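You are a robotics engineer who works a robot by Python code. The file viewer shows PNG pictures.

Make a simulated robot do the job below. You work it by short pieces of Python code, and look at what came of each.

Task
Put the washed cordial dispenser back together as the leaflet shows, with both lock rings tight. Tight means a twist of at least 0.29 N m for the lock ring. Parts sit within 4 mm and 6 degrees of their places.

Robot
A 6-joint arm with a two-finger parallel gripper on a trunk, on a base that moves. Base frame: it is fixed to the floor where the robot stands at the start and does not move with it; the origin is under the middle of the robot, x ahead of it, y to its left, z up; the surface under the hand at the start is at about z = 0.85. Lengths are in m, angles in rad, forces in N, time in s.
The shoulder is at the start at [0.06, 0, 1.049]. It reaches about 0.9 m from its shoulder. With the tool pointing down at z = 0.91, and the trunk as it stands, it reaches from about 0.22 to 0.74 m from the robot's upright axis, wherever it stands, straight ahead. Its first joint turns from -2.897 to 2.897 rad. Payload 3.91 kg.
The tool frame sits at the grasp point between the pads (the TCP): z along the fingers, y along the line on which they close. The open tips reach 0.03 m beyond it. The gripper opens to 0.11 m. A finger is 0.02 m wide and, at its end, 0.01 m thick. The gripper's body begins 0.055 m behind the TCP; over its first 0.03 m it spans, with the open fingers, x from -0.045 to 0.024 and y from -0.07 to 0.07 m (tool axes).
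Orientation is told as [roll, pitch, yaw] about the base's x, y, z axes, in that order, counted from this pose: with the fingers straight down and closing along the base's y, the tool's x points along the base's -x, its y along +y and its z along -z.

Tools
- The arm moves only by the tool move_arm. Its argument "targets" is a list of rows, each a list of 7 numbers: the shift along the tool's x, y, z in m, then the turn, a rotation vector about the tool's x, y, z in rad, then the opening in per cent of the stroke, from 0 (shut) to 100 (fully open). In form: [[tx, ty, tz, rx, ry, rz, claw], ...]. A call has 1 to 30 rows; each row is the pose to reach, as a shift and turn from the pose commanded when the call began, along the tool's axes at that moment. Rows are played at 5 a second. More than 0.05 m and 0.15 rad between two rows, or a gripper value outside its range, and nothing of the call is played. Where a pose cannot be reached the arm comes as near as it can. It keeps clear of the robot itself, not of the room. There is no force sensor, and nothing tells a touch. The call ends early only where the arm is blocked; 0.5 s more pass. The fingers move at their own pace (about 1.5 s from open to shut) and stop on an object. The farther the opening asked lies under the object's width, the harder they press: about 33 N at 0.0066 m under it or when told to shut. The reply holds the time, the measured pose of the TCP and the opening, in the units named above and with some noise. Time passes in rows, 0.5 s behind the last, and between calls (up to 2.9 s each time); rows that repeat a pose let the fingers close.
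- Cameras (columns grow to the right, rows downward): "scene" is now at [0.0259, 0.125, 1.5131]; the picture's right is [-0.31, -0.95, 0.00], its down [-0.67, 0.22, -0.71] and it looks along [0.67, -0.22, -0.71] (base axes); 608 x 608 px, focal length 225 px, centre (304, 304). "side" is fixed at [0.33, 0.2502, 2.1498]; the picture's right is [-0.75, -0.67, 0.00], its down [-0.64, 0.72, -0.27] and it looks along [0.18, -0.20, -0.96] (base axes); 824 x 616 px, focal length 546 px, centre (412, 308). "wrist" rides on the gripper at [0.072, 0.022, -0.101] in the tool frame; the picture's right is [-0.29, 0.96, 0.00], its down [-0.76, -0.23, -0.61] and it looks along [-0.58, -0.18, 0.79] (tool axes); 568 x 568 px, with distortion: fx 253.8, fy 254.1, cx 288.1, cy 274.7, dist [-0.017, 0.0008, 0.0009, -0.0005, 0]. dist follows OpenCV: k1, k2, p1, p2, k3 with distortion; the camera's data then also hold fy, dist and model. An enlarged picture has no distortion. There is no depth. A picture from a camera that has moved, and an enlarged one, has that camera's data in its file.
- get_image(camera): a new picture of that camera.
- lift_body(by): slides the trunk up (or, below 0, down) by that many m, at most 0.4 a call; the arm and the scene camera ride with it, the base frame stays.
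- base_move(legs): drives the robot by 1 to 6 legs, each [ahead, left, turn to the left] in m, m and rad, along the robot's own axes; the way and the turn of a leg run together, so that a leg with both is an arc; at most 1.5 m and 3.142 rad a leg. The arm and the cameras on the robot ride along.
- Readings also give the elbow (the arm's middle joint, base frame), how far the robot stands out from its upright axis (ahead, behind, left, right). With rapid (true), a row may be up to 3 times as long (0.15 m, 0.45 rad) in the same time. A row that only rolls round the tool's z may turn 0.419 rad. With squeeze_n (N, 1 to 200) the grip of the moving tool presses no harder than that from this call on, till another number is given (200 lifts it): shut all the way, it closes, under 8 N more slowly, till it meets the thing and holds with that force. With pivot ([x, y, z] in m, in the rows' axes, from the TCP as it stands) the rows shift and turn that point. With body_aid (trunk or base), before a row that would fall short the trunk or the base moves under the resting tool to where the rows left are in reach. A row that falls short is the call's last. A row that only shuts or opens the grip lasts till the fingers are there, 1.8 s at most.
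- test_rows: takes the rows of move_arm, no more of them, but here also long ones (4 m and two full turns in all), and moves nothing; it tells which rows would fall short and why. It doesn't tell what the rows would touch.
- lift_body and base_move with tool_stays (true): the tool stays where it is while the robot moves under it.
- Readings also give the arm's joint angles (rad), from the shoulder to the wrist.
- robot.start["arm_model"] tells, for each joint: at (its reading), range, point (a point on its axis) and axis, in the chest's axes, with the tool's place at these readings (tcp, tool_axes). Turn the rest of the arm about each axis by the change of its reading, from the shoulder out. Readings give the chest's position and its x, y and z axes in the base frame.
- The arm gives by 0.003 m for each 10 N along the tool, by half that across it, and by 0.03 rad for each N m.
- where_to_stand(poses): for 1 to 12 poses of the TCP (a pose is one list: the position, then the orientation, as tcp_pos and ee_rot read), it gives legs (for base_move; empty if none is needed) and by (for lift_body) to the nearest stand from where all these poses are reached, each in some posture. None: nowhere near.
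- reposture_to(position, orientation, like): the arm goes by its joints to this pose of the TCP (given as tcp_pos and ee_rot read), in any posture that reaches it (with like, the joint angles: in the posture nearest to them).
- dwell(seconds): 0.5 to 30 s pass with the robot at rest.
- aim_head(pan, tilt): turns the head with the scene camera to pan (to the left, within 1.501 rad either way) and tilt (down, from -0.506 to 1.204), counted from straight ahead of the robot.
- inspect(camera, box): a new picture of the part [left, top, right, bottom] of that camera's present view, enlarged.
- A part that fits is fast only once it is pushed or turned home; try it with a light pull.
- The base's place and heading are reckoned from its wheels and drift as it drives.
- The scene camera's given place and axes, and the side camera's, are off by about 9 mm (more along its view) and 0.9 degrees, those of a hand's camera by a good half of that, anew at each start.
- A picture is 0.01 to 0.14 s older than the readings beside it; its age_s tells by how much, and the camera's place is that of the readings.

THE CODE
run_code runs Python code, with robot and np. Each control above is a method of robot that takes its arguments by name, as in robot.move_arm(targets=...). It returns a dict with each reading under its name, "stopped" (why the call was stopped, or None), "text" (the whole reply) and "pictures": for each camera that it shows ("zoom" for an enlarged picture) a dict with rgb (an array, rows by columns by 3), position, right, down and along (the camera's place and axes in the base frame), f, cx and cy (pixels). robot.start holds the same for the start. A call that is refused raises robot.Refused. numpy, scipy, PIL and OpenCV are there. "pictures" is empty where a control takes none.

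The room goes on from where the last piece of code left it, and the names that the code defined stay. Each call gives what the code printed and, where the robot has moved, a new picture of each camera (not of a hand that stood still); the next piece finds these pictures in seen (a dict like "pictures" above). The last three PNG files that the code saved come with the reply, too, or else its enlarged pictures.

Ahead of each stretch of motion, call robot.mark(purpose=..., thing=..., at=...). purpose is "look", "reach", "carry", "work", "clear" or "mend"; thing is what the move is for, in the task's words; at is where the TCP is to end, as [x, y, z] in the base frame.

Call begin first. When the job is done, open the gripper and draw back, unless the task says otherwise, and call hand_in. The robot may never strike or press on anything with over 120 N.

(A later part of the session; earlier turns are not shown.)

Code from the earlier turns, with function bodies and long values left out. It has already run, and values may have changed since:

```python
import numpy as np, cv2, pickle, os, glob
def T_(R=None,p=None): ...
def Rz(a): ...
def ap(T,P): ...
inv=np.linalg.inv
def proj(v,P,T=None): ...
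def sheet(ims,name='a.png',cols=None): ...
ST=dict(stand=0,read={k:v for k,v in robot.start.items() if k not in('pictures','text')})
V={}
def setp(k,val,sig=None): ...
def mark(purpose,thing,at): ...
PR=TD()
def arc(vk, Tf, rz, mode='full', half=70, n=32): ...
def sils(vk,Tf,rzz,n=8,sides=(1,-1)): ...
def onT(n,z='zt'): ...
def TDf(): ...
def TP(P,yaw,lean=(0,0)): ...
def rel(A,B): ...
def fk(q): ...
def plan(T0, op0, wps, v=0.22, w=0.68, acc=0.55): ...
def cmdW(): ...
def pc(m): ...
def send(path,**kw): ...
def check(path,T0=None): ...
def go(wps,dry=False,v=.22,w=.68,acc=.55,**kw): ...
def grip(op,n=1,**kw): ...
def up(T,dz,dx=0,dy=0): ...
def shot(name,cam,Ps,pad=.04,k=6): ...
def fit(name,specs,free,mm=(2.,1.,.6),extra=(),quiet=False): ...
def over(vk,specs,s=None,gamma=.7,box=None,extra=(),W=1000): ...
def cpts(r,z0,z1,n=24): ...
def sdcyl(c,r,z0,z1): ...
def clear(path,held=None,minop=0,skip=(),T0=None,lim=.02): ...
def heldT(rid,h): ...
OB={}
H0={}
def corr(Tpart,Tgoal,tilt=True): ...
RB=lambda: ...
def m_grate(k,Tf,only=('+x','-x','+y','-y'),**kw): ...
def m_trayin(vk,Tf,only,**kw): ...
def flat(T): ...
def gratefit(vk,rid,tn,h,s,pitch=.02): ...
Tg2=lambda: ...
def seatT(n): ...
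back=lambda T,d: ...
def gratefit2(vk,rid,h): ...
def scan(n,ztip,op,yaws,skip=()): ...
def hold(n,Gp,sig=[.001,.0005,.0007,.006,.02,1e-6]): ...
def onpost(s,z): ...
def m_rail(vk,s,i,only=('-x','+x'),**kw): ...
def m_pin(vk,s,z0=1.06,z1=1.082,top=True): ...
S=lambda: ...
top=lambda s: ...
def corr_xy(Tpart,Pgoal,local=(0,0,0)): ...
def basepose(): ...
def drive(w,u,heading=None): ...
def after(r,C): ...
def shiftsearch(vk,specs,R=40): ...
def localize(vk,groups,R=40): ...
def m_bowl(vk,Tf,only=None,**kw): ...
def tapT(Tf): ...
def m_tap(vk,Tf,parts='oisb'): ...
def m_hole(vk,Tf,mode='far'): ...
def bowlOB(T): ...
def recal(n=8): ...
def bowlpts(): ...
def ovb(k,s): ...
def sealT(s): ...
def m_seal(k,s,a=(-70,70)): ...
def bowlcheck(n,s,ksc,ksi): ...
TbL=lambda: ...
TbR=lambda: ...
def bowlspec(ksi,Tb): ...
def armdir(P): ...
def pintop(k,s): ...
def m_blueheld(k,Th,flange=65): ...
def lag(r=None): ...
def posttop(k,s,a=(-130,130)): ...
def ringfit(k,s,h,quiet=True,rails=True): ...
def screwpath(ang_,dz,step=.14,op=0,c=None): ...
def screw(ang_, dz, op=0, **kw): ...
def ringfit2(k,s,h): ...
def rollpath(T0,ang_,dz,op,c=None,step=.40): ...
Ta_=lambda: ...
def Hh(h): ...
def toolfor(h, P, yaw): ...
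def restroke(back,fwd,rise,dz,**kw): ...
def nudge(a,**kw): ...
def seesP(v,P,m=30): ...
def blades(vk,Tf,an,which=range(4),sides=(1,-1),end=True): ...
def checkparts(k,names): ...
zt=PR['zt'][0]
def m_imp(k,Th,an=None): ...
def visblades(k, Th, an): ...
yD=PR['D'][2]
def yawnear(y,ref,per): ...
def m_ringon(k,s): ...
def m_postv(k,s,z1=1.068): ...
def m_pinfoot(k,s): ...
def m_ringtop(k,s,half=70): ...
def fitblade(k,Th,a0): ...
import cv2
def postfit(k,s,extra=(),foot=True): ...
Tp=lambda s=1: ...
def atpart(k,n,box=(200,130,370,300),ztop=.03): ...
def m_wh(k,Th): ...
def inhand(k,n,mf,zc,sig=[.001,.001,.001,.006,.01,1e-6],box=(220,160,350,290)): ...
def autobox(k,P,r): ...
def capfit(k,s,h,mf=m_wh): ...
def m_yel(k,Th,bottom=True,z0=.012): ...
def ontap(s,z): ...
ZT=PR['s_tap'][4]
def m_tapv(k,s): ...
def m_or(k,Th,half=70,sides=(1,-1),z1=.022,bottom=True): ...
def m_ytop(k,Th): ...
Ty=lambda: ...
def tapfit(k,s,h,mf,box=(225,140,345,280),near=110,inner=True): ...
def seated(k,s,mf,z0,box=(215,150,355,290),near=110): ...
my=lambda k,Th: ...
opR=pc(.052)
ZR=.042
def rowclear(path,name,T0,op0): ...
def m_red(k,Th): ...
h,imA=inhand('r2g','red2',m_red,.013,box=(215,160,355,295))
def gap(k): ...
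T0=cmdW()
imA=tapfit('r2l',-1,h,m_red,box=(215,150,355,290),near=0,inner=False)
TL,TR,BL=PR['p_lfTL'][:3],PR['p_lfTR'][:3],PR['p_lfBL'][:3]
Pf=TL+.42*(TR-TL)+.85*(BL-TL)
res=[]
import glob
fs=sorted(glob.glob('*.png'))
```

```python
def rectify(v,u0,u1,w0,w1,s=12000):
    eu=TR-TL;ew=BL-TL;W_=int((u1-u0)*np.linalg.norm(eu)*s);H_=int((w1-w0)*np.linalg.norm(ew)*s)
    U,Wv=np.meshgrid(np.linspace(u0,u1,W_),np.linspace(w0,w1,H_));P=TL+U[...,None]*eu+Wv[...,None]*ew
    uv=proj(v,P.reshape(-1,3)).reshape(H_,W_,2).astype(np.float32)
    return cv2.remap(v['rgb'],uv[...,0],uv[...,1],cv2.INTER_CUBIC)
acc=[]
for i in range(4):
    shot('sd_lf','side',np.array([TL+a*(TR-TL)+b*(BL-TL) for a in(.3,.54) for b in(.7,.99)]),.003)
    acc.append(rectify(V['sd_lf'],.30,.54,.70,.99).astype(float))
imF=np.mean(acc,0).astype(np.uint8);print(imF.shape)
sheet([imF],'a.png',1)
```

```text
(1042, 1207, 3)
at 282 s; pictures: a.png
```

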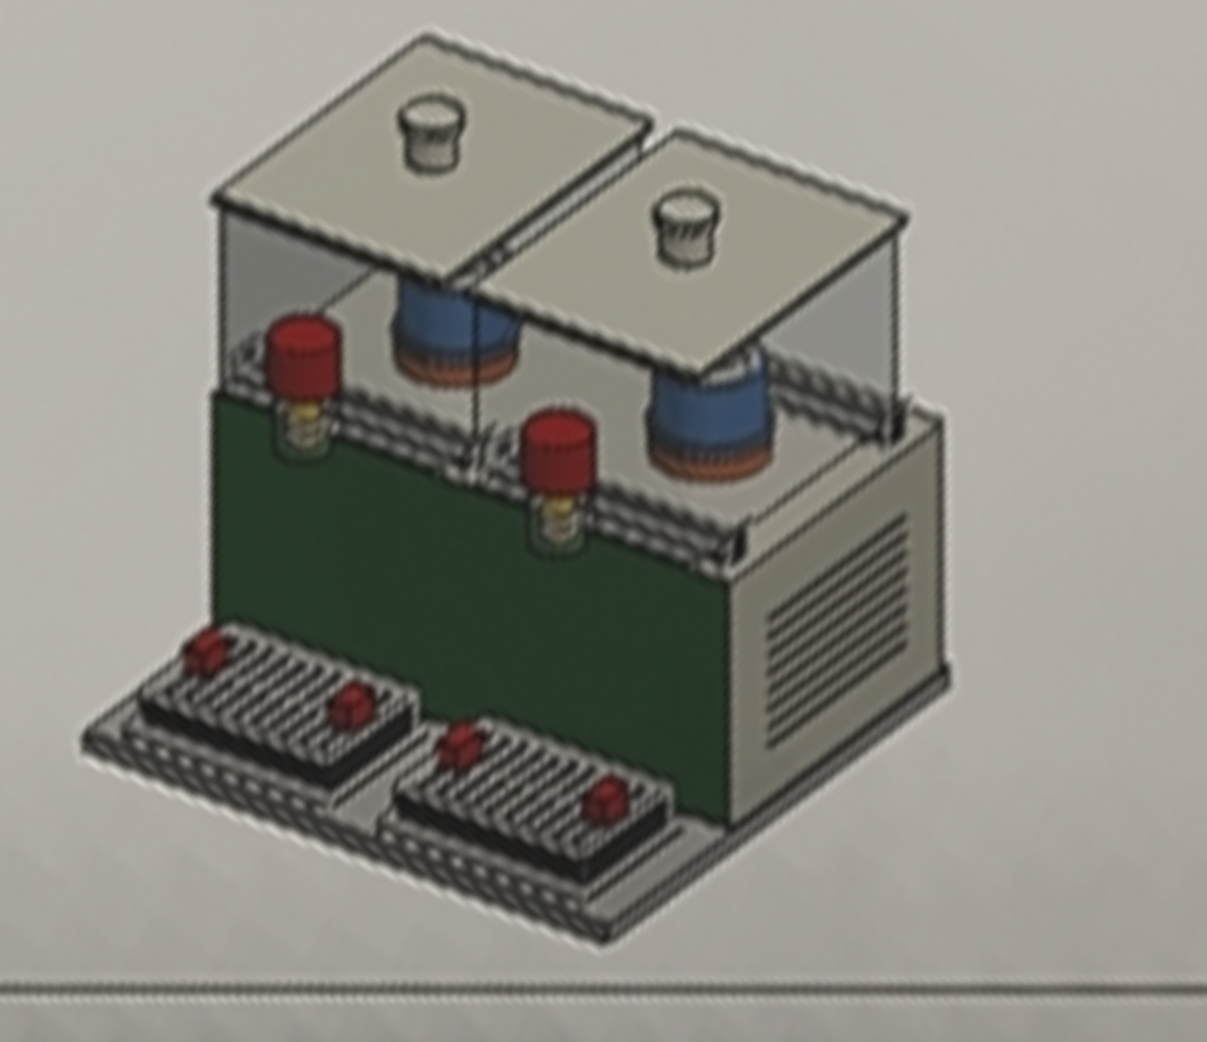

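```python
print({n:np.round(PR[n],4) for n in['s_fr','k_fr','zh','zp','dy','s_lid','zl','s_gr']})
from scipy.optimize import least_squares
dy=.0727;zh=1.0006;zp=PR['zp'][0]
def ortho(p,P):
    az,el,s,u,w=p;P=np.atleast_2d(P)
    r=np.array([np.sin(az),-np.cos(az),0]);f=np.array([np.cos(az),np.sin(az),0])
    return np.c_[u+s*P@r,w-s*((P[:,2]-1)*np.cos(el)+P@f*np.sin(el))]
L=PR['s_lid'];xc=(-.1039+.0628)/2
def cs(r,c,a=np.linspace(0,2*np.pi,40)): return np.c_[c[0]+r*np.cos(a),c[1]+r*np.sin(a),np.full(len(a),c[2])]
zl=1.1156+.002
obs=[([xc-.0855,dy+.0655,zl],(214,197)),([xc+.0855,dy+.0655,zl],(427,35)),([xc+.0855,dy-.0655,zl],(652,123)),([xc-.0855,-dy-.0655,zl],(700,373)),([xc+.0855,-dy-.0655,zl],(908,217)),([xc+.0855,-dy+.0655,zl],(680,129)),
     ([-.1247,dy,1.013],(303,446)),([-.1247,-dy,1.013],(558,540)),([0,dy,1.0006],(455,369)),([0,-dy,1.0006],(711,463))]
f=least_squares(lambda p:np.concatenate([ortho(p,np.array(P))[0]-uv for P,uv in obs[:6]+obs[6:8]]),[.6,.5,2100,580,420]);print(np.round(f.x,3),np.round(f.fun,1))
im=imF.copy()
for s in(1,-1):
    zb=1.0101+ZT-.0085
    for C,col in[(cs(.0172,[-.1247,s*dy,zb]),(0,255,0)),(cs(.0172,[-.1247,s*dy,zb+.0265]),(0,255,0)),(cs(.0134,[-.1247,s*dy,1.013]),(0,255,255)),(cs(.0298,[0,s*dy,1.0138]),(255,255,0)),(cs(.0132,[xc,s*dy,zl]),(255,0,255))]:
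        for u in ortho(f.x,C): cv2.circle(im,(int(round(u[0])),int(round(u[1]))),1,col,-1)
sheet([cv2.resize(im[60:600,180:820],None,fx=2,fy=2,interpolation=cv2.INTER_CUBIC)],'a.png',1)
```

```text
{'s_fr': array([-0.1457,  0.0835,  0.1184,  0.007 ,  0.0034]), 'k_fr': array([0.6848]), 'zh': array([1.0006]), 'zp': array([0.8635]), 'dy': array([0.0729]), 's_lid': array([0.1713, 0.1315, 0.0017]), 'zl': array([0.8694]), 's_gr': array([-0.0908,  0.1457,  0.999 ,  0.8647])}
[   0.614    0.555 2144.744  586.399  400.836] [-0.9 -2.5 -2.6  1.4  2.  -1.2 -2.3  1.6  0.9 -0.5 -0.7  2.2  1.9 -0.9  1.8 -0.2]
at 282 s; pictures: a.png
```

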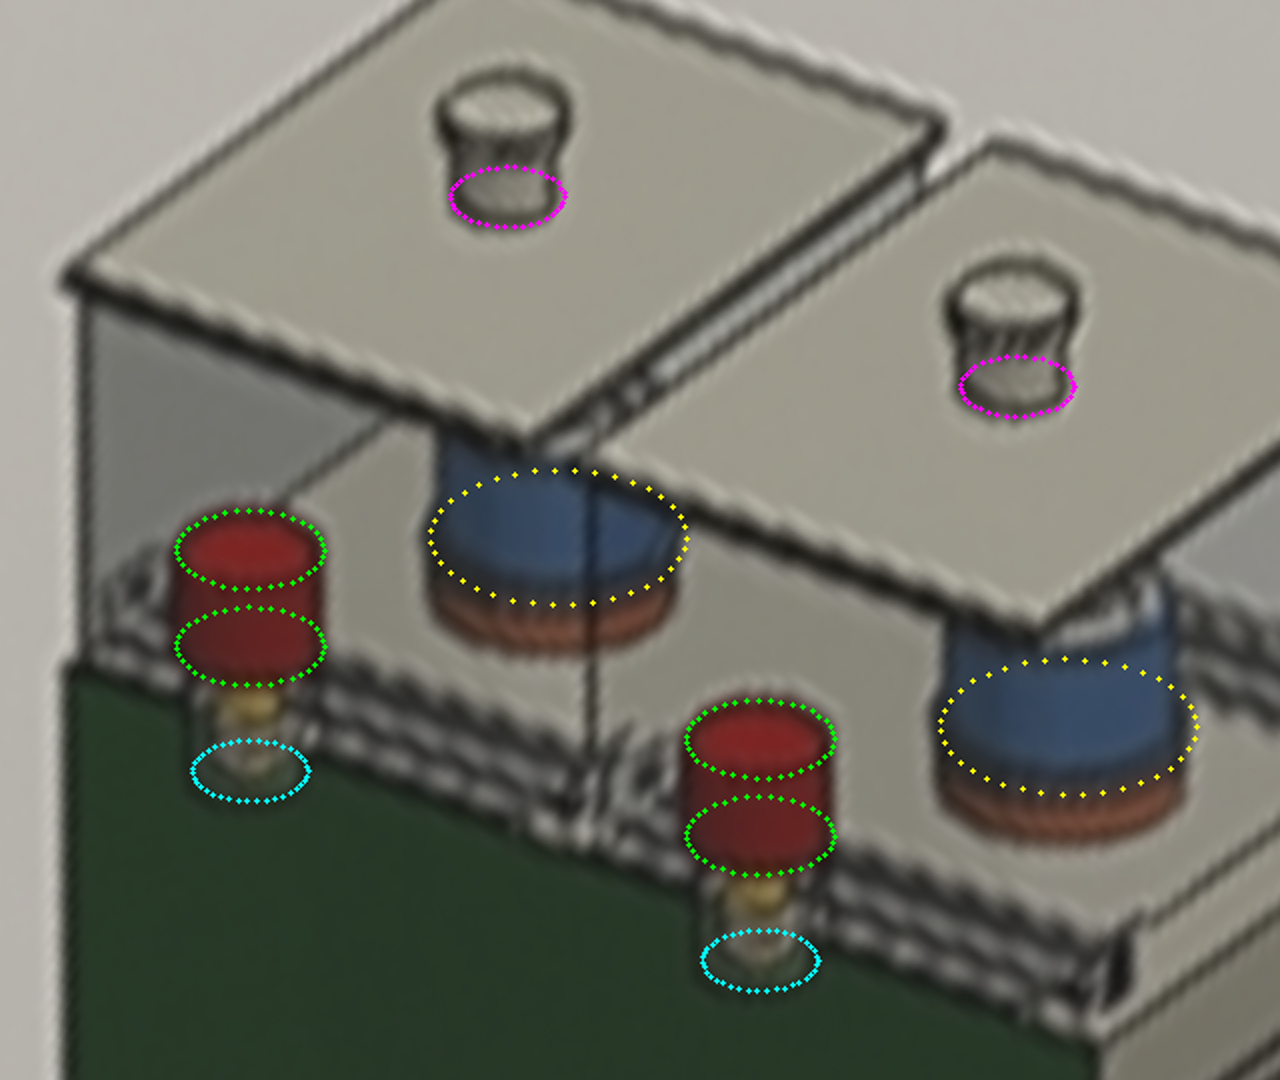

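```python
Tc=cmdW();Ta=up(Tc,.045)@T_(p=[.003,0,0])
mark('clear','red cap (right tap)',Ta[:3,3])
grip(opR,squeeze_n=200)
imA=seated('r2m',-1,m_red,ZT-.008,near=0)
OB['redR']=sdcyl(ontap(-1,0)[:3,3],.0172,1.047,1.074)
imB=checkparts('sc_p8',['red1'])
scan('red1',zt+.012,.052,[-50,-35,-20,0])
Gr=TP([PR['red1'][0]-.0005,PR['red1'][1]-.0003,zt+ZR],np.radians(-30))
Pm=ap(TDf(),[-.17,.11,0]);Pm[2]=1.128
wps=[dict(T=Ta,op=opR,r=.015),dict(T=TP(Pm,yD+.02),op=opR,r=.07),dict(T=up(Gr,.08),op=opR,r=.05),dict(T=Gr,op=opR,v=.15)]
path=plan(Tc,opR,wps);print(check(path));d=clear(path,None,0,skip=('red1',),lim=.03)
rowclear(path[:6],'bowlR',Tc,opR);rowclear(path[:6],'redR',Tc,opR)
sheet([imA,imB],'a.png',2)
```

```text
t=282.4 stop: None tcp [ 0.4876 -0.0687  1.0914] yaw -35.0 op 0.0515 | read-cmd mm [1.6 0.7 0.4] mrad [-3.6  0.1 -0.2] q [0.87, 0.64, 0.0, 1.33, -0.0, 1.18, -0.25] chest z 1.144
None {'t134': [0.0004, -0.0004, 0.0005, 0.0001, 0.0001, -0.0]} sd {'t134': [0.2, 0.1, 0.6, 1.2, 1.2, 1.2]}
    res(0.1mm) {'r2m': '0 -1 _'}
None {'pz': [-0.0001, 0.0004, 0.0376]} sd {'pz': [0.2, 0.1, 0.3]}
    res(0.1mm) {'r2m': '0 0'}
z below tap top mm -7.9
red1 [0. 0.] | 
red1 -50:0.7 rim | -35:0.7 rim | -20:0.7 rim | 0:0.7 rim
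rows 20 qmin [-0.42  0.45  1.27 -0.    0.83 -0.26  0.  ] qmax [0.875 1.049 1.603 0.    1.274 0.948 0.   ] dq [0.1  0.07 0.08 0.   0.07 0.09]
True
clear mm: {'fing-rim': np.float64(0.7), 'fing-bar0': np.float64(4.0), 'fing-redR': np.float64(7.6), 'fing-bowlR': np.float64(10.0), 'fing-table': np.float64(12.0), 'fing-plR': np.float64(16.8), 'fing-bowlL': np.float64(24.0)}
bowlR [ 9.7 10.4 14.3 24.  33.  48.4 83.8]
redR [  7.6   7.7  28.9  30.1  44.   81.  121.3]
at 282 s; pictures: scene, wrist, side, a.png
```

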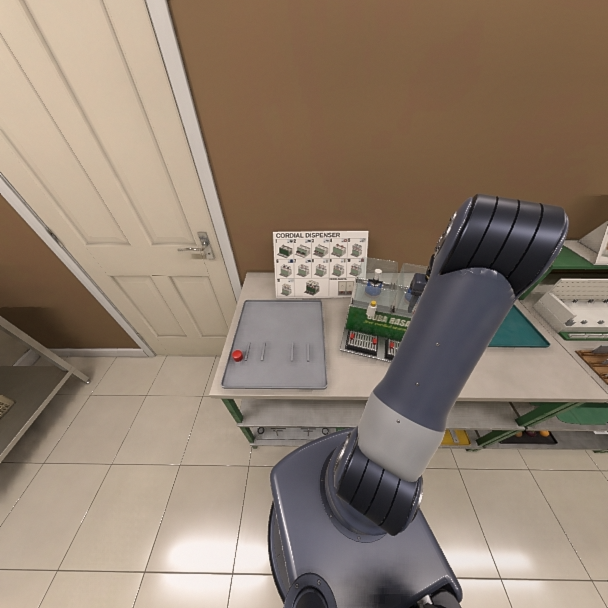

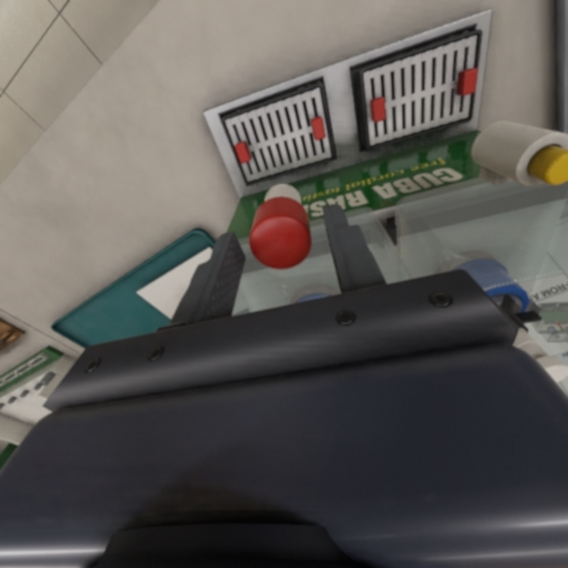

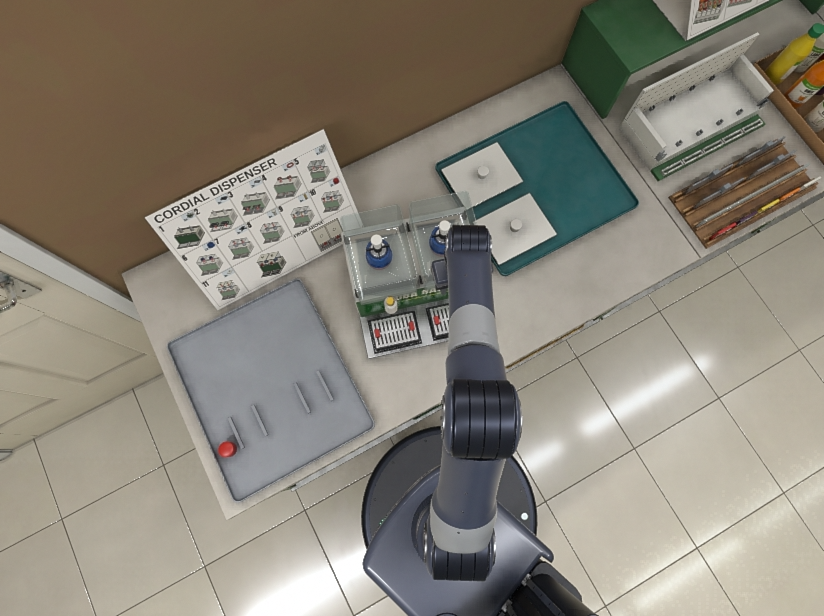

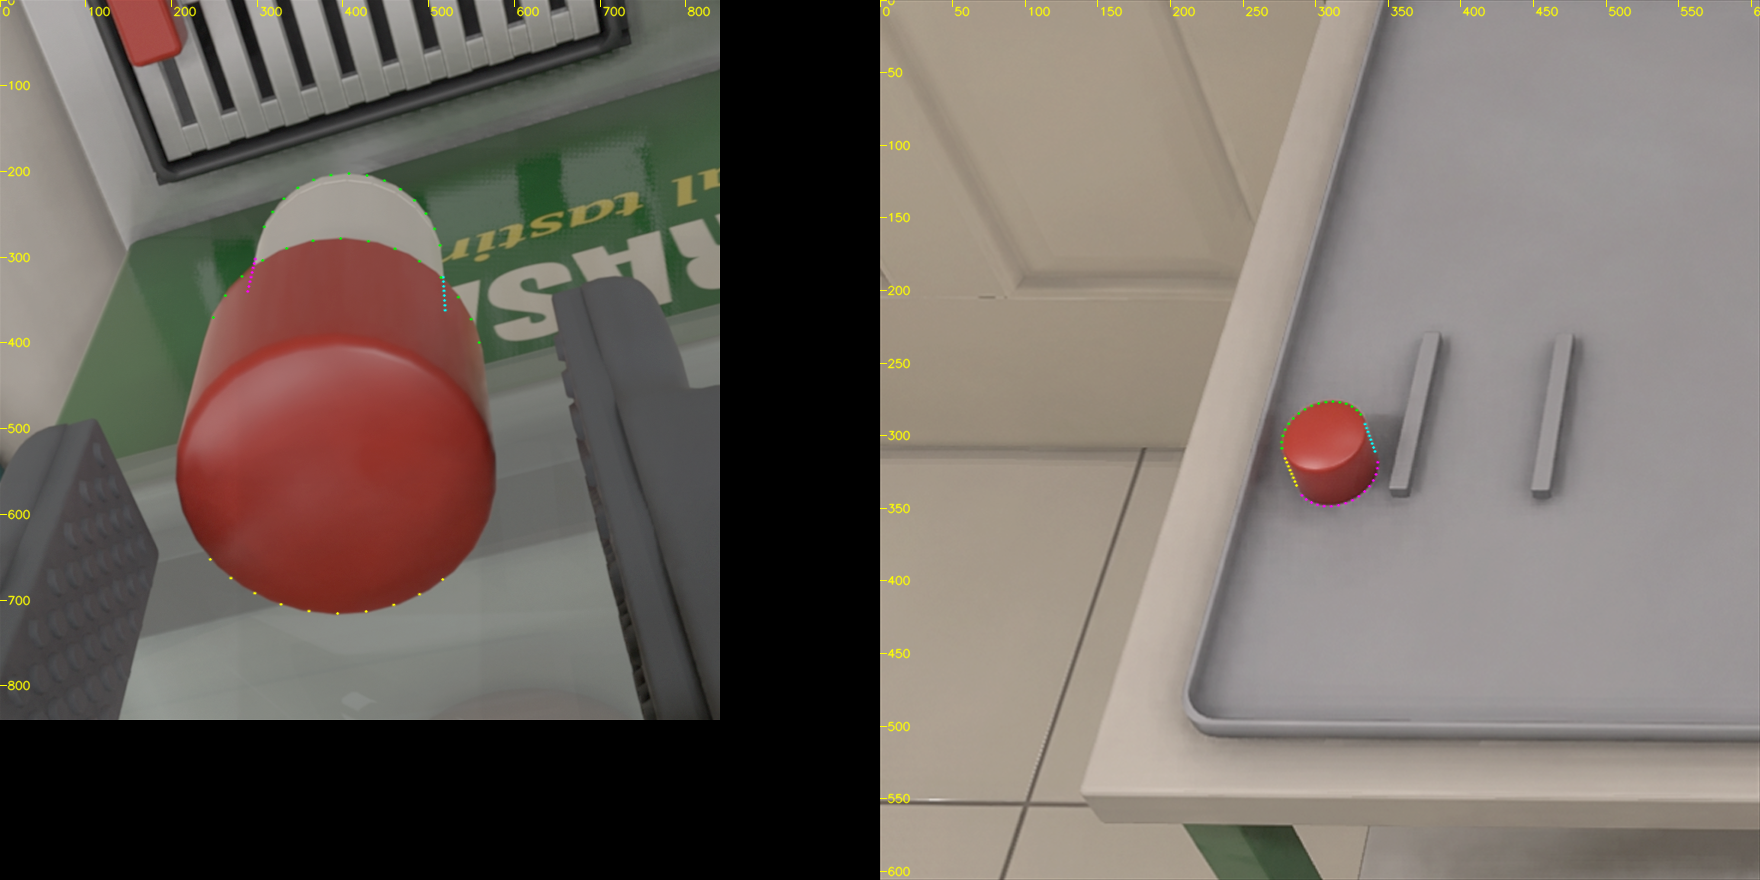

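```python
Gr=TP([PR['red1'][0]-.0007,PR['red1'][1]-.0002,zt+.0452],np.radians(-30));op2=pc(.048)
wps=[dict(T=Ta,op=opR,r=.015),dict(T=TP(Pm,yD+.02),op=opR,r=.07),dict(T=up(Gr,.08),op=op2,r=.05),dict(T=Gr,op=op2,v=.15)]
path=plan(Tc,opR,wps);d=clear(path,None,0,skip=('red1',));assert d>.003
mark('reach','second red cap',Gr[:3,3])
go(wps)
p,im=atpart('r1a','red1',box=(200,130,370,300),ztop=.015);sheet([im],'a.png',1)
```

```text
clear mm: {'fing-rim': np.float64(3.9), 'fing-bar0': np.float64(7.2), 'fing-redR': np.float64(7.6), 'fing-bowlR': np.float64(10.0), 'fing-table': np.float64(15.2), 'fing-plR': np.float64(16.8)}
rows 20 qmin [-0.42  0.45  1.27 -0.    0.83 -0.26  0.  ] qmax [0.875 1.042 1.602 0.    1.274 0.949 0.   ] dq [0.1  0.07 0.08 0.   0.07 0.09]
t=286.9 stop: None tcp [0.6494 0.5229 0.8995] yaw -30.1 op 0.0489 | read-cmd mm [ 1.2 -0.5 -0.2] mrad [ 0.2  2.2 -1.1] q [-0.42, 1.05, 0.0, 1.26, 0.0, 0.84, 0.95] chest z 1.144
[-3.  7.]
None {'t135': [0.0, 0.0001, 0.0014, 0.0001, 0.0, 0.0]} sd {'t135': [0.2, 0.1, 0.3, 1.2, 1.2, 1.2]}
    res(0.1mm) {'r1a': '0 0 -1 2'}
part in tool [ 0.3 -0.3 43.5] tool-cmd [ 1.2  0.4 -1.7]
at 287 s; pictures: scene, wrist, side, a.png
```

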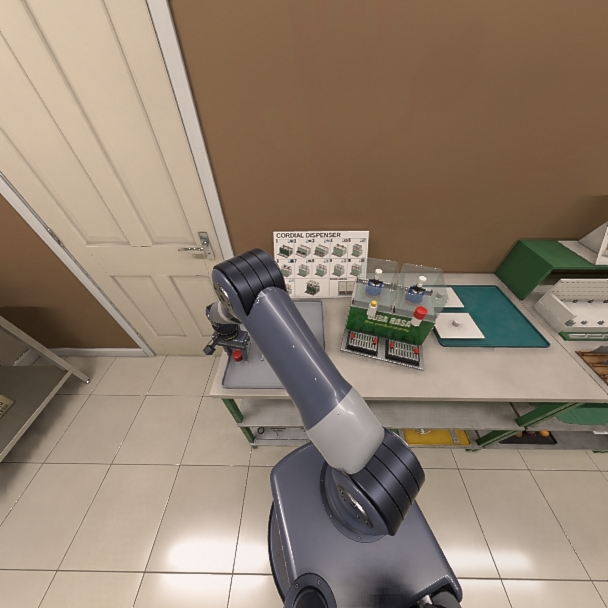

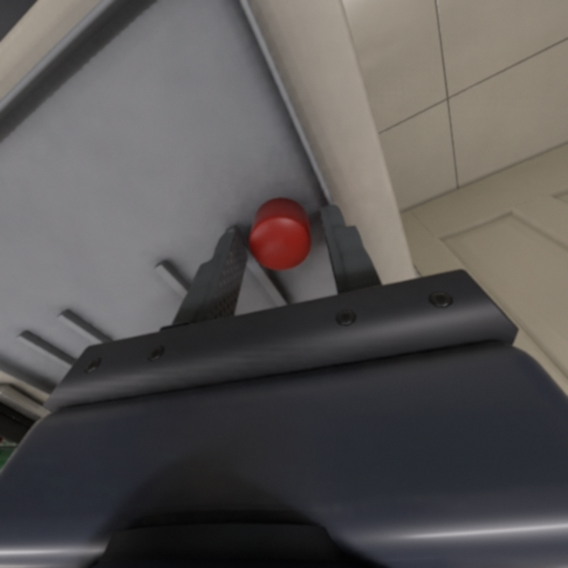

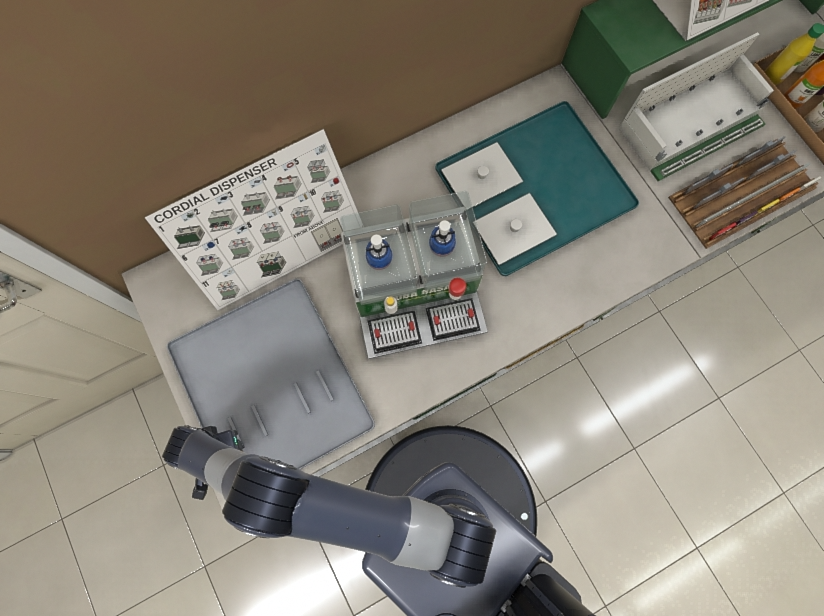

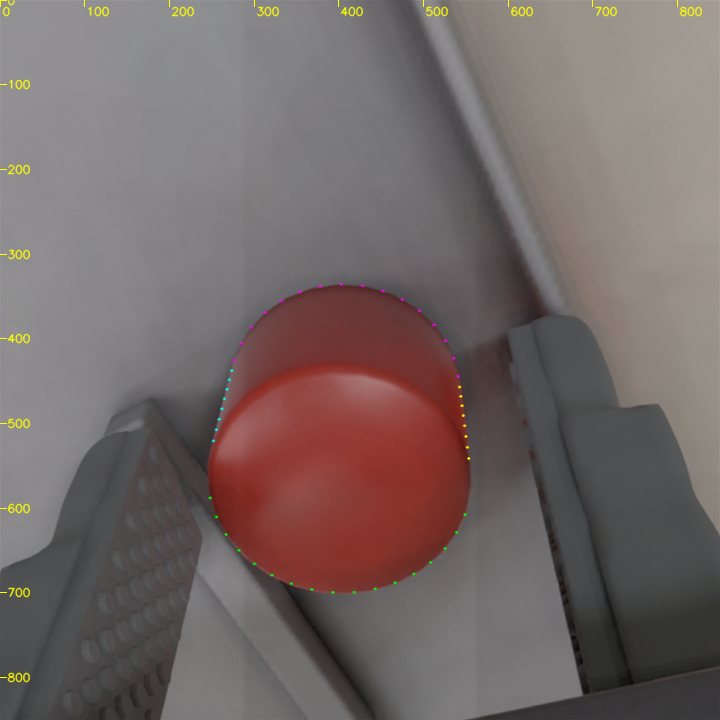

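```python
grip(0,squeeze_n=30)
h,imA=inhand('r1g','red1',m_red,.013,box=(215,160,355,295))
assert .031<ST['read']['opening']<.036
LP=np.array([ap(onT(n,'zl')(),[x,y,z]) for n in('lid1','lid2') for x in(-.09,.09) for y in(-.07,.07) for z in(-.015,.03)])
shot('sc_l','scene',LP,.01);shot('sd_l','side',LP,.01)
redP=ap(Hh(h),cpts(.0173,0,.027))
Hv=toolfor(h,ap(ontap(1,ZT+.0165),[-.0008,-.0002,0]),yD);Tc=cmdW()
Pm=ap(TDf(),[-.16,.17,0]);Pm[2]=Hv[2,3]+.018
wps=[dict(T=up(Tc,.08),op=0,r=.05),dict(T=TP(Pm,yD),op=0,r=.06),dict(T=up(Hv,.016)@T_(p=[.004,0,0]),op=0,r=.012),dict(T=Hv,op=0,v=.12)]
path=plan(Tc,0,wps);d=clear(path,redP,.034,skip=('table',),lim=.03);assert d>.003
mark('carry','red cap (left tap)',toolfor(h,ontap(1,ZT-.008)[:3,3],yD)[:3,3])
go(wps)
im=tapfit('r1h',1,h,m_red,box=(215,140,355,290),near=45,inner=False);sheet([imA,im],'a.png',2)
```

```text
t=288.4 stop: None tcp [0.6489 0.5224 0.898 ] yaw -30.1 op 0.0332 | read-cmd mm [ 0.7 -1.  -1.7] mrad [-0.5  5.  -1.1] q [-0.42, 1.05, 0.0, 1.26, -0.0, 0.84, 0.95] chest z 1.144
[-1.  7.]
None {'h_red1': [0.0006, -0.0003, 0.0002, 0.0003, -0.0003, -0.0]} sd {'h_red1': [0.2, 0.2, 0.4, 5.8, 9.6, 0.0]}
    res(0.1mm) {'r1g': '0 0'}
in hand [ 0.4  0.1 43.6]
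clear mm: {'held-bowlL': np.float64(4.3), 'held-bar0': np.float64(6.9), 'fing-rim': np.float64(7.9), 'held-plL': np.float64(9.7), 'fing-bowlL': np.float64(10.0), 'fing-bar0': np.float64(10.7), 'held-rim': np.float64(13.5), 'fing-plL': np.float64(20.1)}
rows 16 qmin [-0.42  0.5   1.27  0.    0.85  0.04  0.  ] qmax [0.577 1.021 1.507 0.001 1.246 0.947 0.   ] dq [0.09 0.09 0.06 0.   0.06 0.09]
t=292.6 stop: None tcp [0.57   0.0506 1.1164] yaw -34.8 op 0.0332 | read-cmd mm [0.9 1.2 0.2] mrad [-3.   0.9  3.8] q [0.57, 0.57, 0.0, 1.35, -0.0, 1.22, 0.04] chest z 1.144
None {'t137': [0.0004, -0.0002, 0.0009, 0.0001, -0.0, -0.0007]} sd {'t137': [0.1, 0.1, 0.3, 1.1, 1.1, 0.7]}
    res(0.1mm) {'r1h': '0 -1 1 0', 'r1ht': '0 0 0'}
None {'hh': [0.0001, 0.0, -0.0001, -0.0002, -0.0007, -0.0]} sd {'hh': [0.2, 0.1, 0.5, 4.9, 17.2, 0.0]}
    res(0.1mm) {'r1h': '0 0'}
part [-0.5 -0.2 16.2 -5.1 -5.7 -3.5] tool-cmd [ 0.2  0.1 -0.2] slip [ 0.1  0.  -0.1 -0.2 -0.7 -0. ]
at 293 s; pictures: scene, wrist, side, a.png
```

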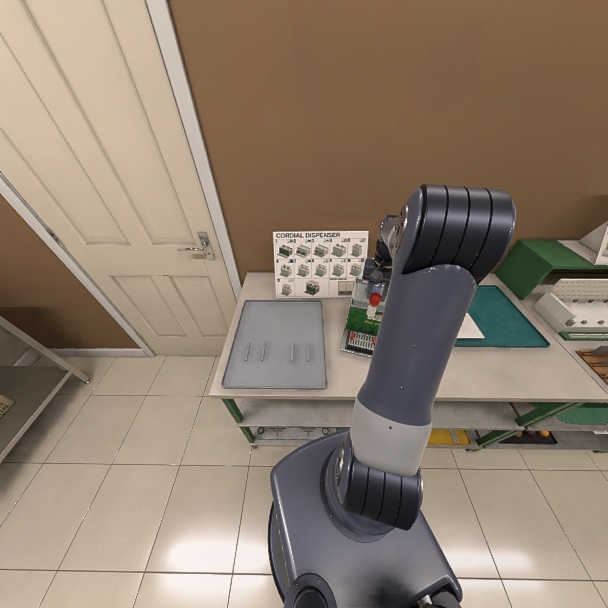

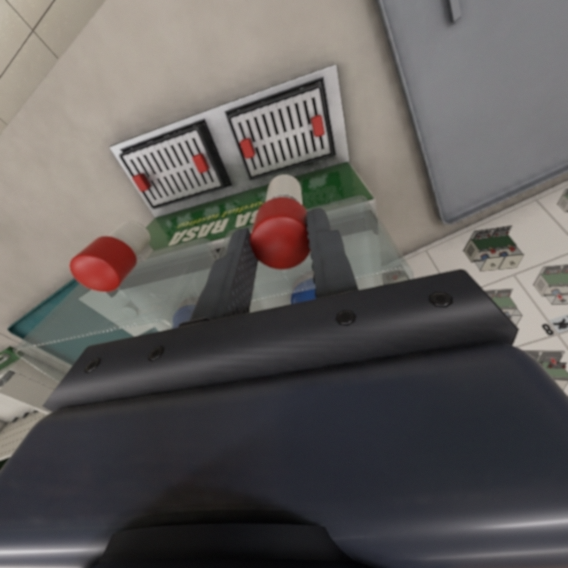

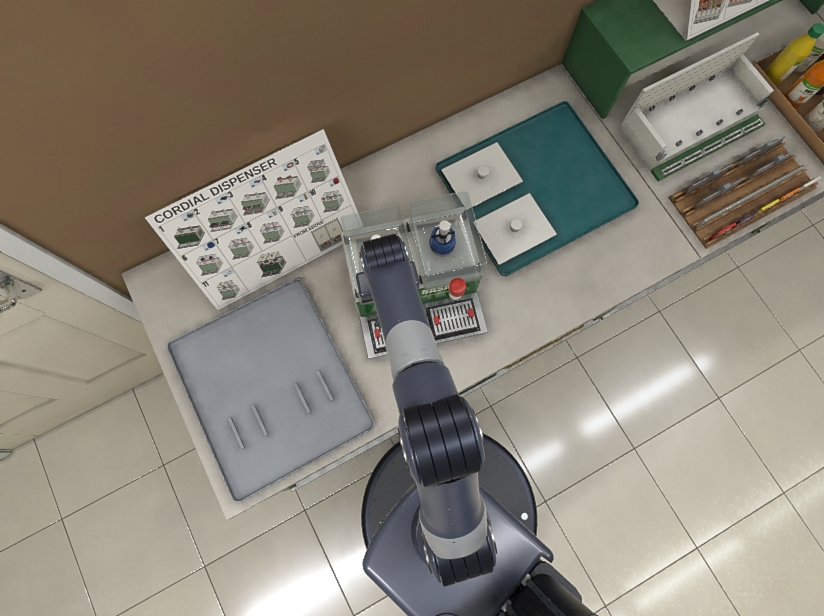

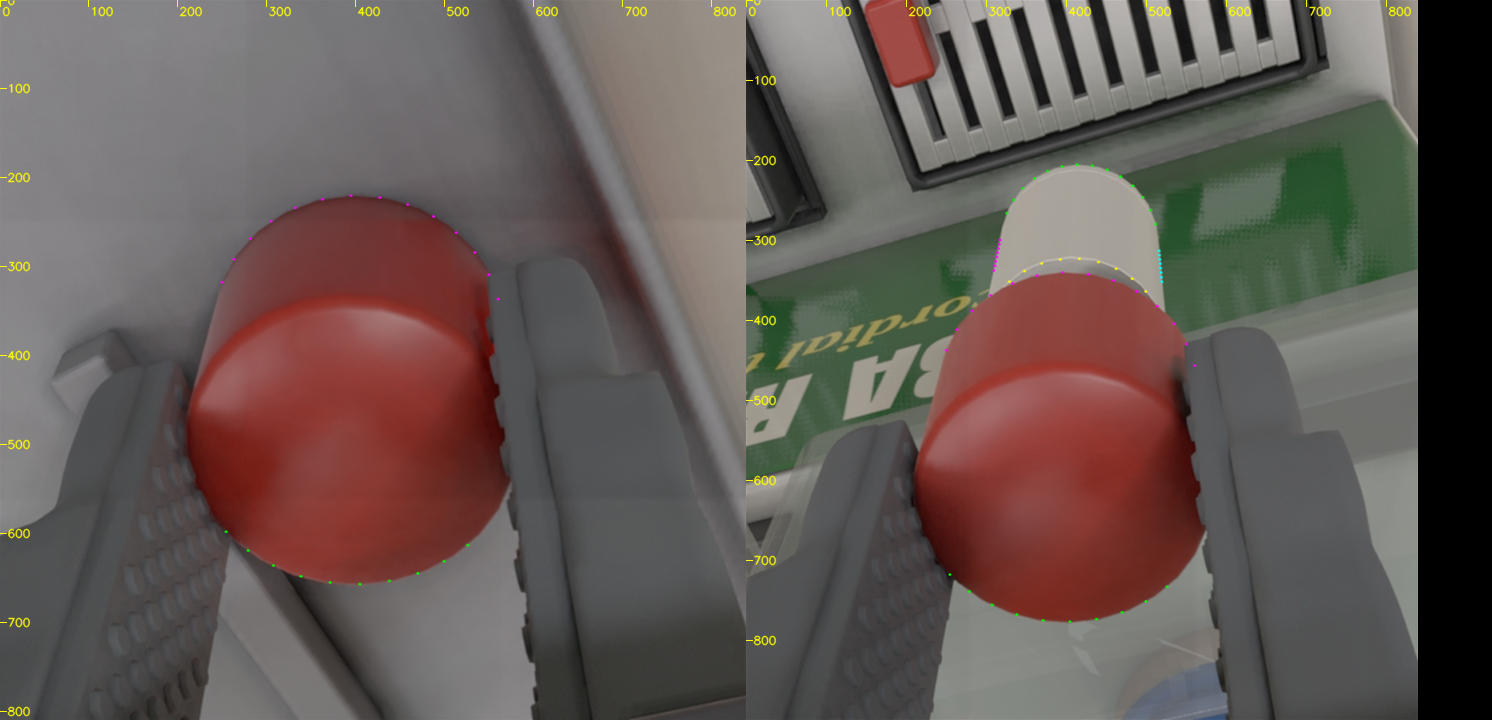

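```python
l0=lag();Th=heldT(V['r1h']['rid'],'hh')
T1=corr_xy(Th(),ap(ontap(1,ZT+.012),[.0001,.0001,0]));T2=up(T1,-.0240)
go([dict(T=T1,op=0,r=.002,v=.05),dict(T=T2,op=0,v=.04)])
print('lag',l0,lag())
im=tapfit('r1i',1,h,m_red,box=(215,150,355,290),near=0,inner=False);sheet([im],'a.png',1)
```

```text
move mm [ 0.6 -0.1 -4.2]
rows 4 qmin [0.57 0.58 1.36 0.   1.14 0.05 0.  ] qmax [0.572 0.609 1.391 0.    1.197 0.047 0.   ] dq [0.   0.01 0.01 0.   0.02 0.  ]
t=293.8 stop: None tcp [0.5722 0.0508 1.0988] yaw -34.8 op 0.0336 | read-cmd mm [ 2.5  1.5 10.9] mrad [-13.4  -1.5   3.8] q [0.57, 0.6, 0.0, 1.38, -0.01, 1.16, 0.05] chest z 1.145
lag 0.00036289779560383373 0.010467892326533557
None {'t138': [0.0007, 0.001, 0.0014, -0.0004, 0.0002, -0.0005]} sd {'t138': [0.1, 0.1, 0.2, 1.1, 1.2, 0.7]}
    res(0.1mm) {'r1i': '1 0 1', 'r1it': '0 0 0'}
None {'hh': [-0.0006, -0.0003, 0.0012, 0.0, 0.0105, -0.0]} sd {'hh': [0.2, 0.1, 0.5, 4.9, 18.1, 0.0]}
    res(0.1mm) {'r1i': '0 -1'}
part [ 0.3  2.  -0.5 -9.8 -3.9 -3.7] tool-cmd [ 2.   1.8 10.1] slip [-0.6 -0.3  1.2  0.  10.5 -0. ]
at 294 s; pictures: scene, wrist, side, a.png
```

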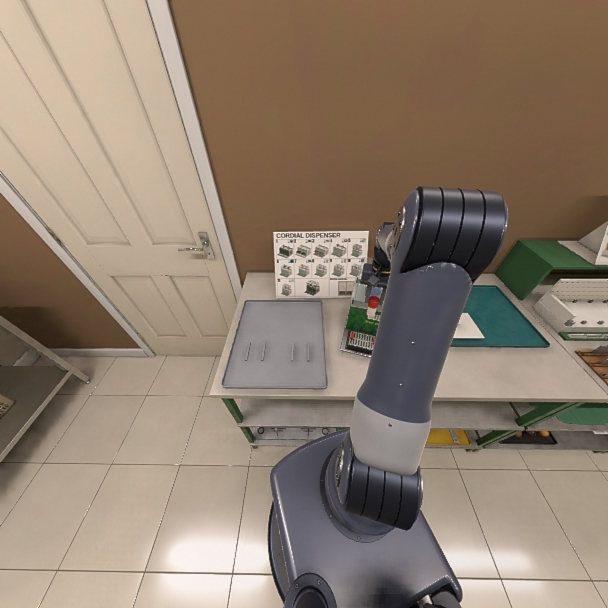

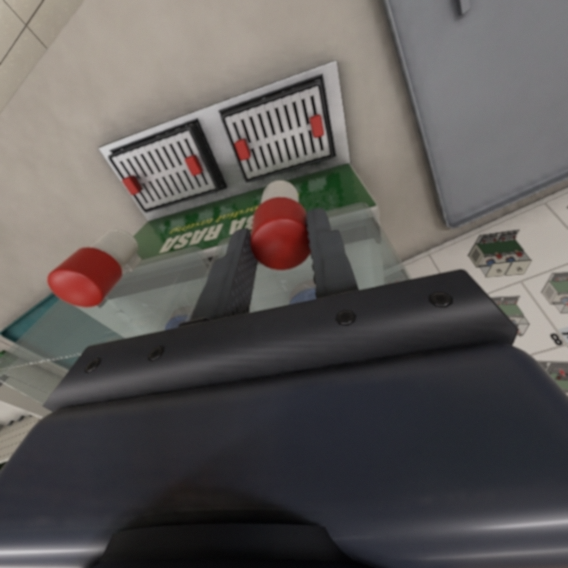

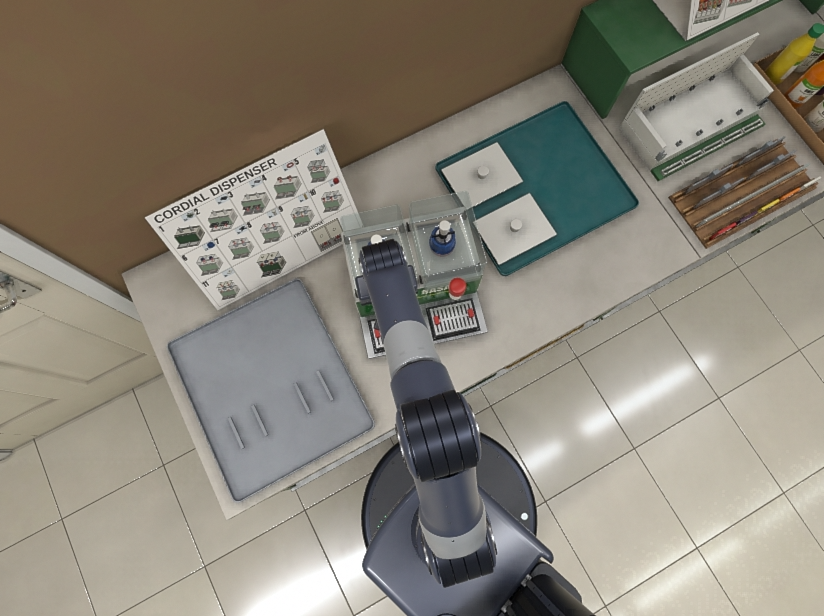

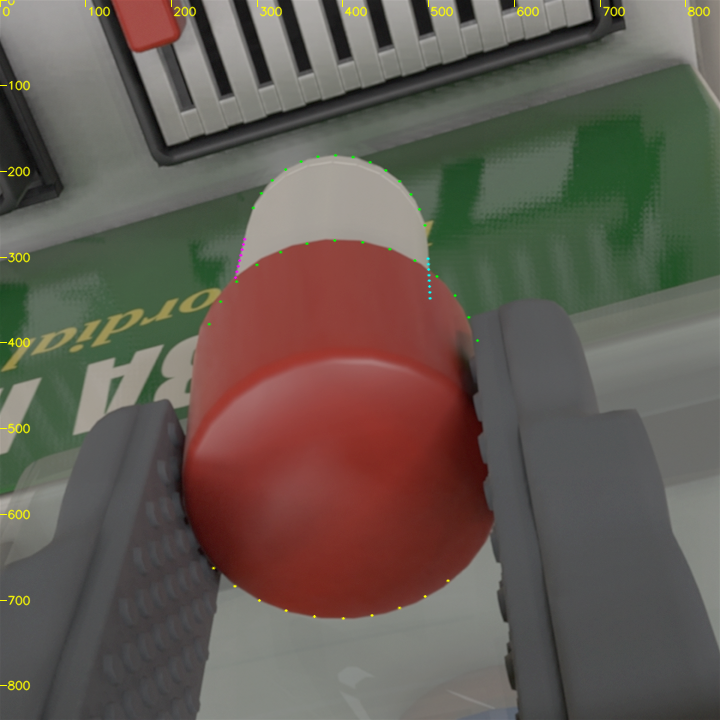

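```python
T0=cmdW()
mark('mend','red cap (left tap)',up(T0,.0135)[:3,3])
send([(up(T0,.007),0),(up(T0,.0135),0)])
print('lag',lag())
def m_red2(k,Th):
    S=lambda:PR['s_red']
    return m_red(k,Th)+[arc(k,Th,lambda:(S()[0]-.0004,S()[1]),'near',60)]+sils(k,Th,lambda:(S()[0],.003,.018),sides=(1,))
im=tapfit('r1j',1,h,m_red,box=(215,150,355,290),near=0,inner=False)
k='r1j';Th=heldT(V[k]['rid'],'hh')
sheet([im,over('r1h',m_red2('r1h',heldT(V['r1h']['rid'],h)),W=900,box=(0,60,840,900)),over(k,m_red2(k,Th),W=900)],'a.png',3)
```

```text
t=294.7 stop: None tcp [0.5705 0.0503 1.1009] yaw -34.8 op 0.0336 | read-cmd mm [ 0.8  1.  -0.5] mrad [-0.8  0.6  4.8] q [0.57, 0.59, 0.0, 1.37, -0.0, 1.18, 0.05] chest z 1.144
lag 0.0005477411417080802
None {'t139': [0.0011, -0.0006, 0.0015, -0.0002, 0.0003, -0.0003]} sd {'t139': [0.1, 0.1, 0.3, 1.1, 1.2, 0.7]}
    res(0.1mm) {'r1j': '1 -1 1', 'r1jt': '0 0 0'}
None {'hh': [-0.0006, -0.0003, 0.0012, -0.0, 0.0112, -0.0]} sd {'hh': [0.2, 0.1, 0.5, 4.9, 18.0, 0.0]}
    res(0.1mm) {'r1j': '0 -1'}
part [-1.   0.4  2.4 -3.8  6.8 -3.8] tool-cmd [ 0.2  0.8 -0.5] slip [-0.6 -0.3  1.2 -0.  11.2 -0. ]
at 295 s; pictures: scene, wrist, side
```

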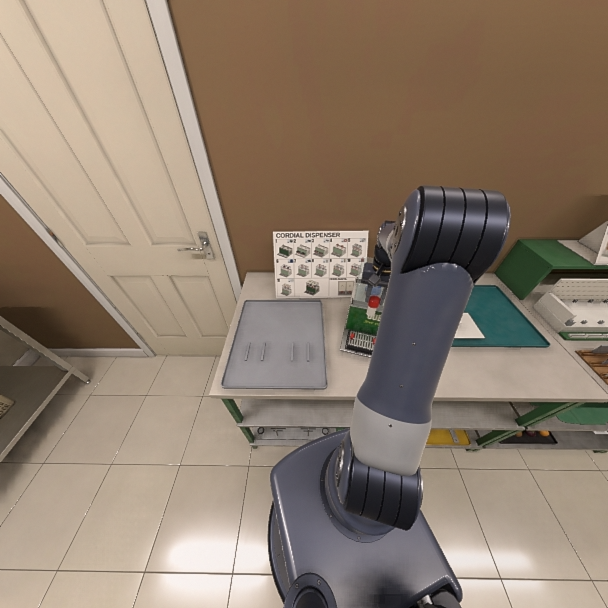

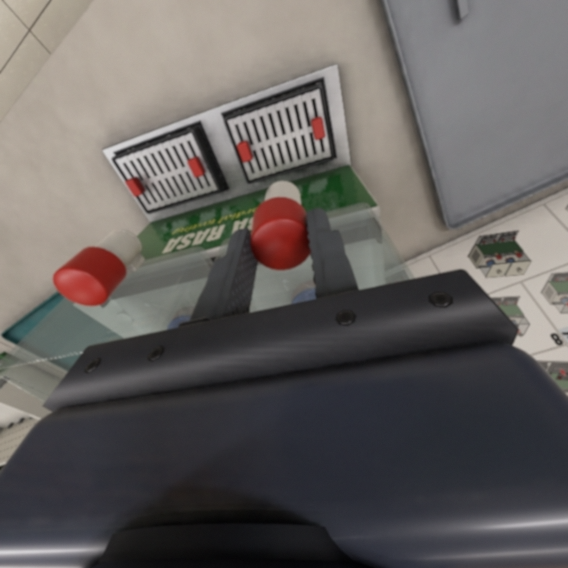

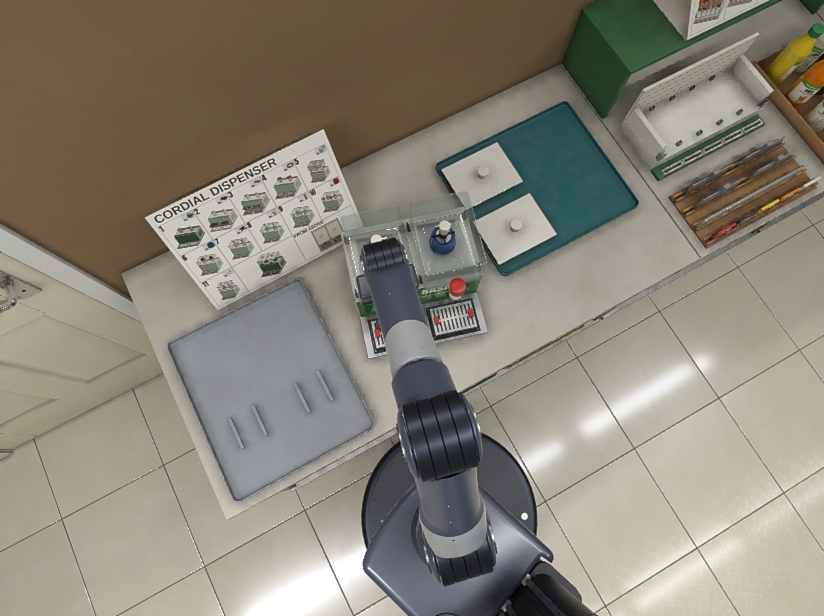

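```python
setp('s_rt',[.0168,.0265],[.0005,.001])
def m_red3(k,Th):
    S=lambda:PR['s_red']
    return m_red(k,Th)+[arc(k,Th,lambda:tuple(PR['s_rt']),'near',60)]+sils(k,Th,lambda:(S()[0],.003,.018),sides=(1,-1))
Tg=heldT(V['r1h']['rid'],h)
fit(None,[m_red3('r1h',Tg)[2]],['s_rt'],mm=(1.,.5))
setp('hh',PR['hh'].copy()*0+PR['hh'],[.002,.001,.003,.06,.08,1e-6])
sp=m_red3(k,Th)[:4]
fit(None,sp,['hh'],mm=(1.5,.8,.4))
print('part',np.round(rel(ontap(1,ZT),Th())*1000,1),np.round(PR['hh']*1e3,1))
sheet([over('r1h',m_red3('r1h',Tg),W=900),over(k,m_red3(k,Th),W=900)],'a.png',2)
```

```text
None {'s_rt': [0.0163, 0.027]} sd {'s_rt': [0.3, 0.7]}
    res(0.1mm) {'r1h': '0'}
None {'hh': [-0.0012, -0.001, 0.0012, -0.0527, 0.0648, -0.0]} sd {'hh': [0.2, 0.2, 0.4, 7.4, 6.2, 0.0]}
    res(0.1mm) {'r1j': '0 0 0 -1'}
part [ -1.7  -0.3   2.4 -56.4  60.5  -4. ] [ -1.2  -1.    1.2 -52.7  64.8  -0. ]
at 295 s; pictures: a.png
```

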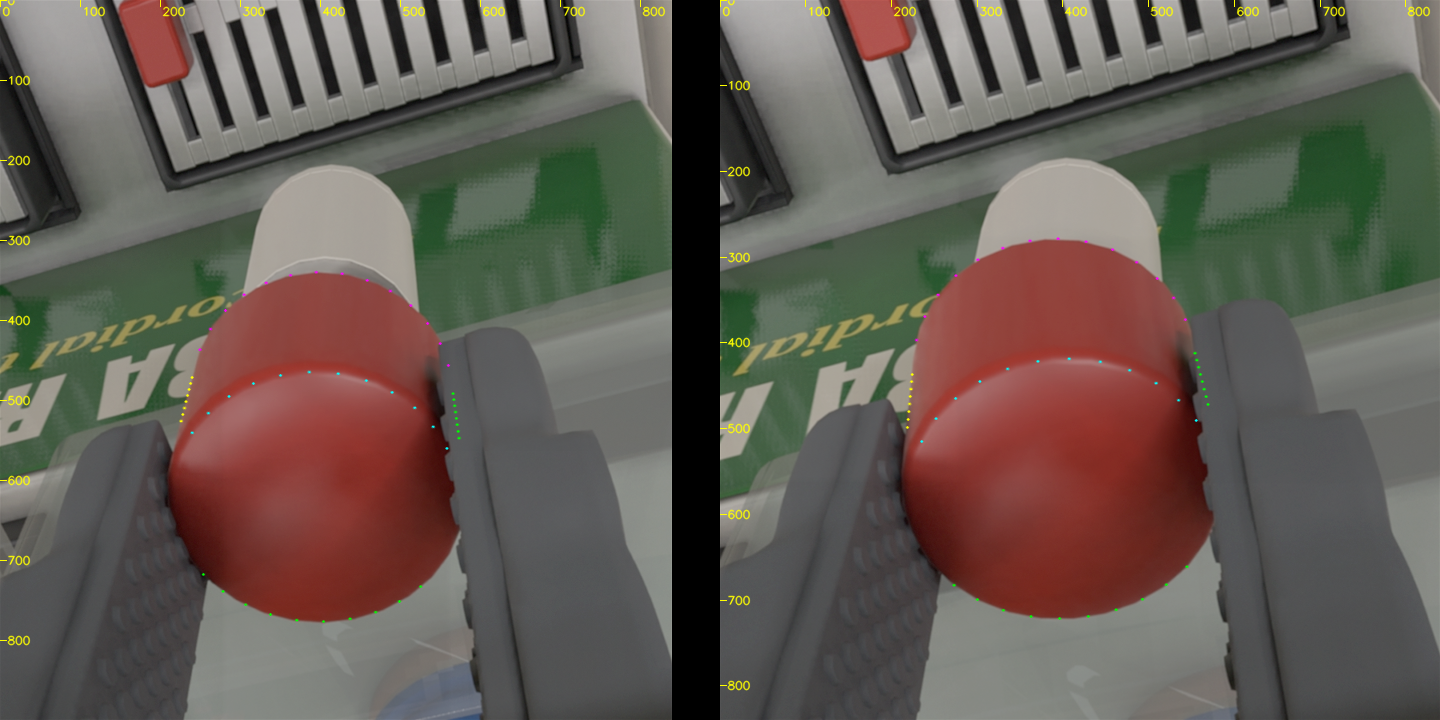

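```python
H0[h]=Hh('hh');setp(h,np.zeros(6),[.0005,.0003,.0005,.008,.008,1e-6]);Th=heldT(V[k]['rid'],h)
Tg_=T_(Rz(yD),ap(ontap(1,ZT+.0022),[0,.0002,0]))
Tp=Th();Tg_[:3,:3]=Rz(np.arctan2(Tp[1,0],Tp[0,0]))
T1=corr(Tp,Tg_)
path=plan(cmdW(),0,[dict(T=T1,op=0,v=.05)]);print(clear(path,None,.034,skip=('plL',)))
go([dict(T=T1,op=0,v=.05)],w=.25)
im=tapfit('r1k',1,h,lambda k,T:m_red3(k,T)[:4],box=(215,150,355,290),near=0,inner=False)
sheet([im],'a.png',1)
```

```text
move mm/mrad [  1.7  -0.6  -0.2   8.9 -83.   -1.7]
clear mm: {'fing-bowlL': np.float64(9.5)}
0.009452883786610022
rows 4 qmin [ 0.58  0.56  1.38  0.01  1.09 -0.01  0.  ] qmax [0.601 0.585 1.431 0.061 1.165 0.039 0.   ] dq [0.01 0.01 0.02 0.02 0.03 0.02]
t=295.8 stop: None tcp [0.5672 0.0479 1.102 ] yaw -35.2 op 0.0336 | read-cmd mm [-0.5 -0.5  0.9] mrad [-3.8 -5.  -2.7] q [0.6, 0.56, 0.0, 1.43, 0.06, 1.09, -0.0] chest z 1.144
None {'t140': [0.0002, -0.0001, 0.0011, -0.0003, 0.0001, -0.0006]} sd {'t140': [0.1, 0.1, 0.2, 1.1, 1.2, 0.7]}
    res(0.1mm) {'r1k': '1 0 1', 'r1kt': '0 0 0'}
None {'hh': [-0.0001, -0.0, 0.0, -0.0012, 0.0038, 0.0]} sd {'hh': [0.2, 0.1, 0.3, 4.1, 5.9, 0.0]}
    res(0.1mm) {'r1k': '0 1 0 -1'}
part [  1.1  -0.3   3.3   1.3  -2.1 -11. ] tool-cmd [ 0.7 -0.3  0.6] slip [-0.1 -0.   0.  -1.2  3.8  0. ]
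at 296 s; pictures: scene, wrist, side, a.png
```

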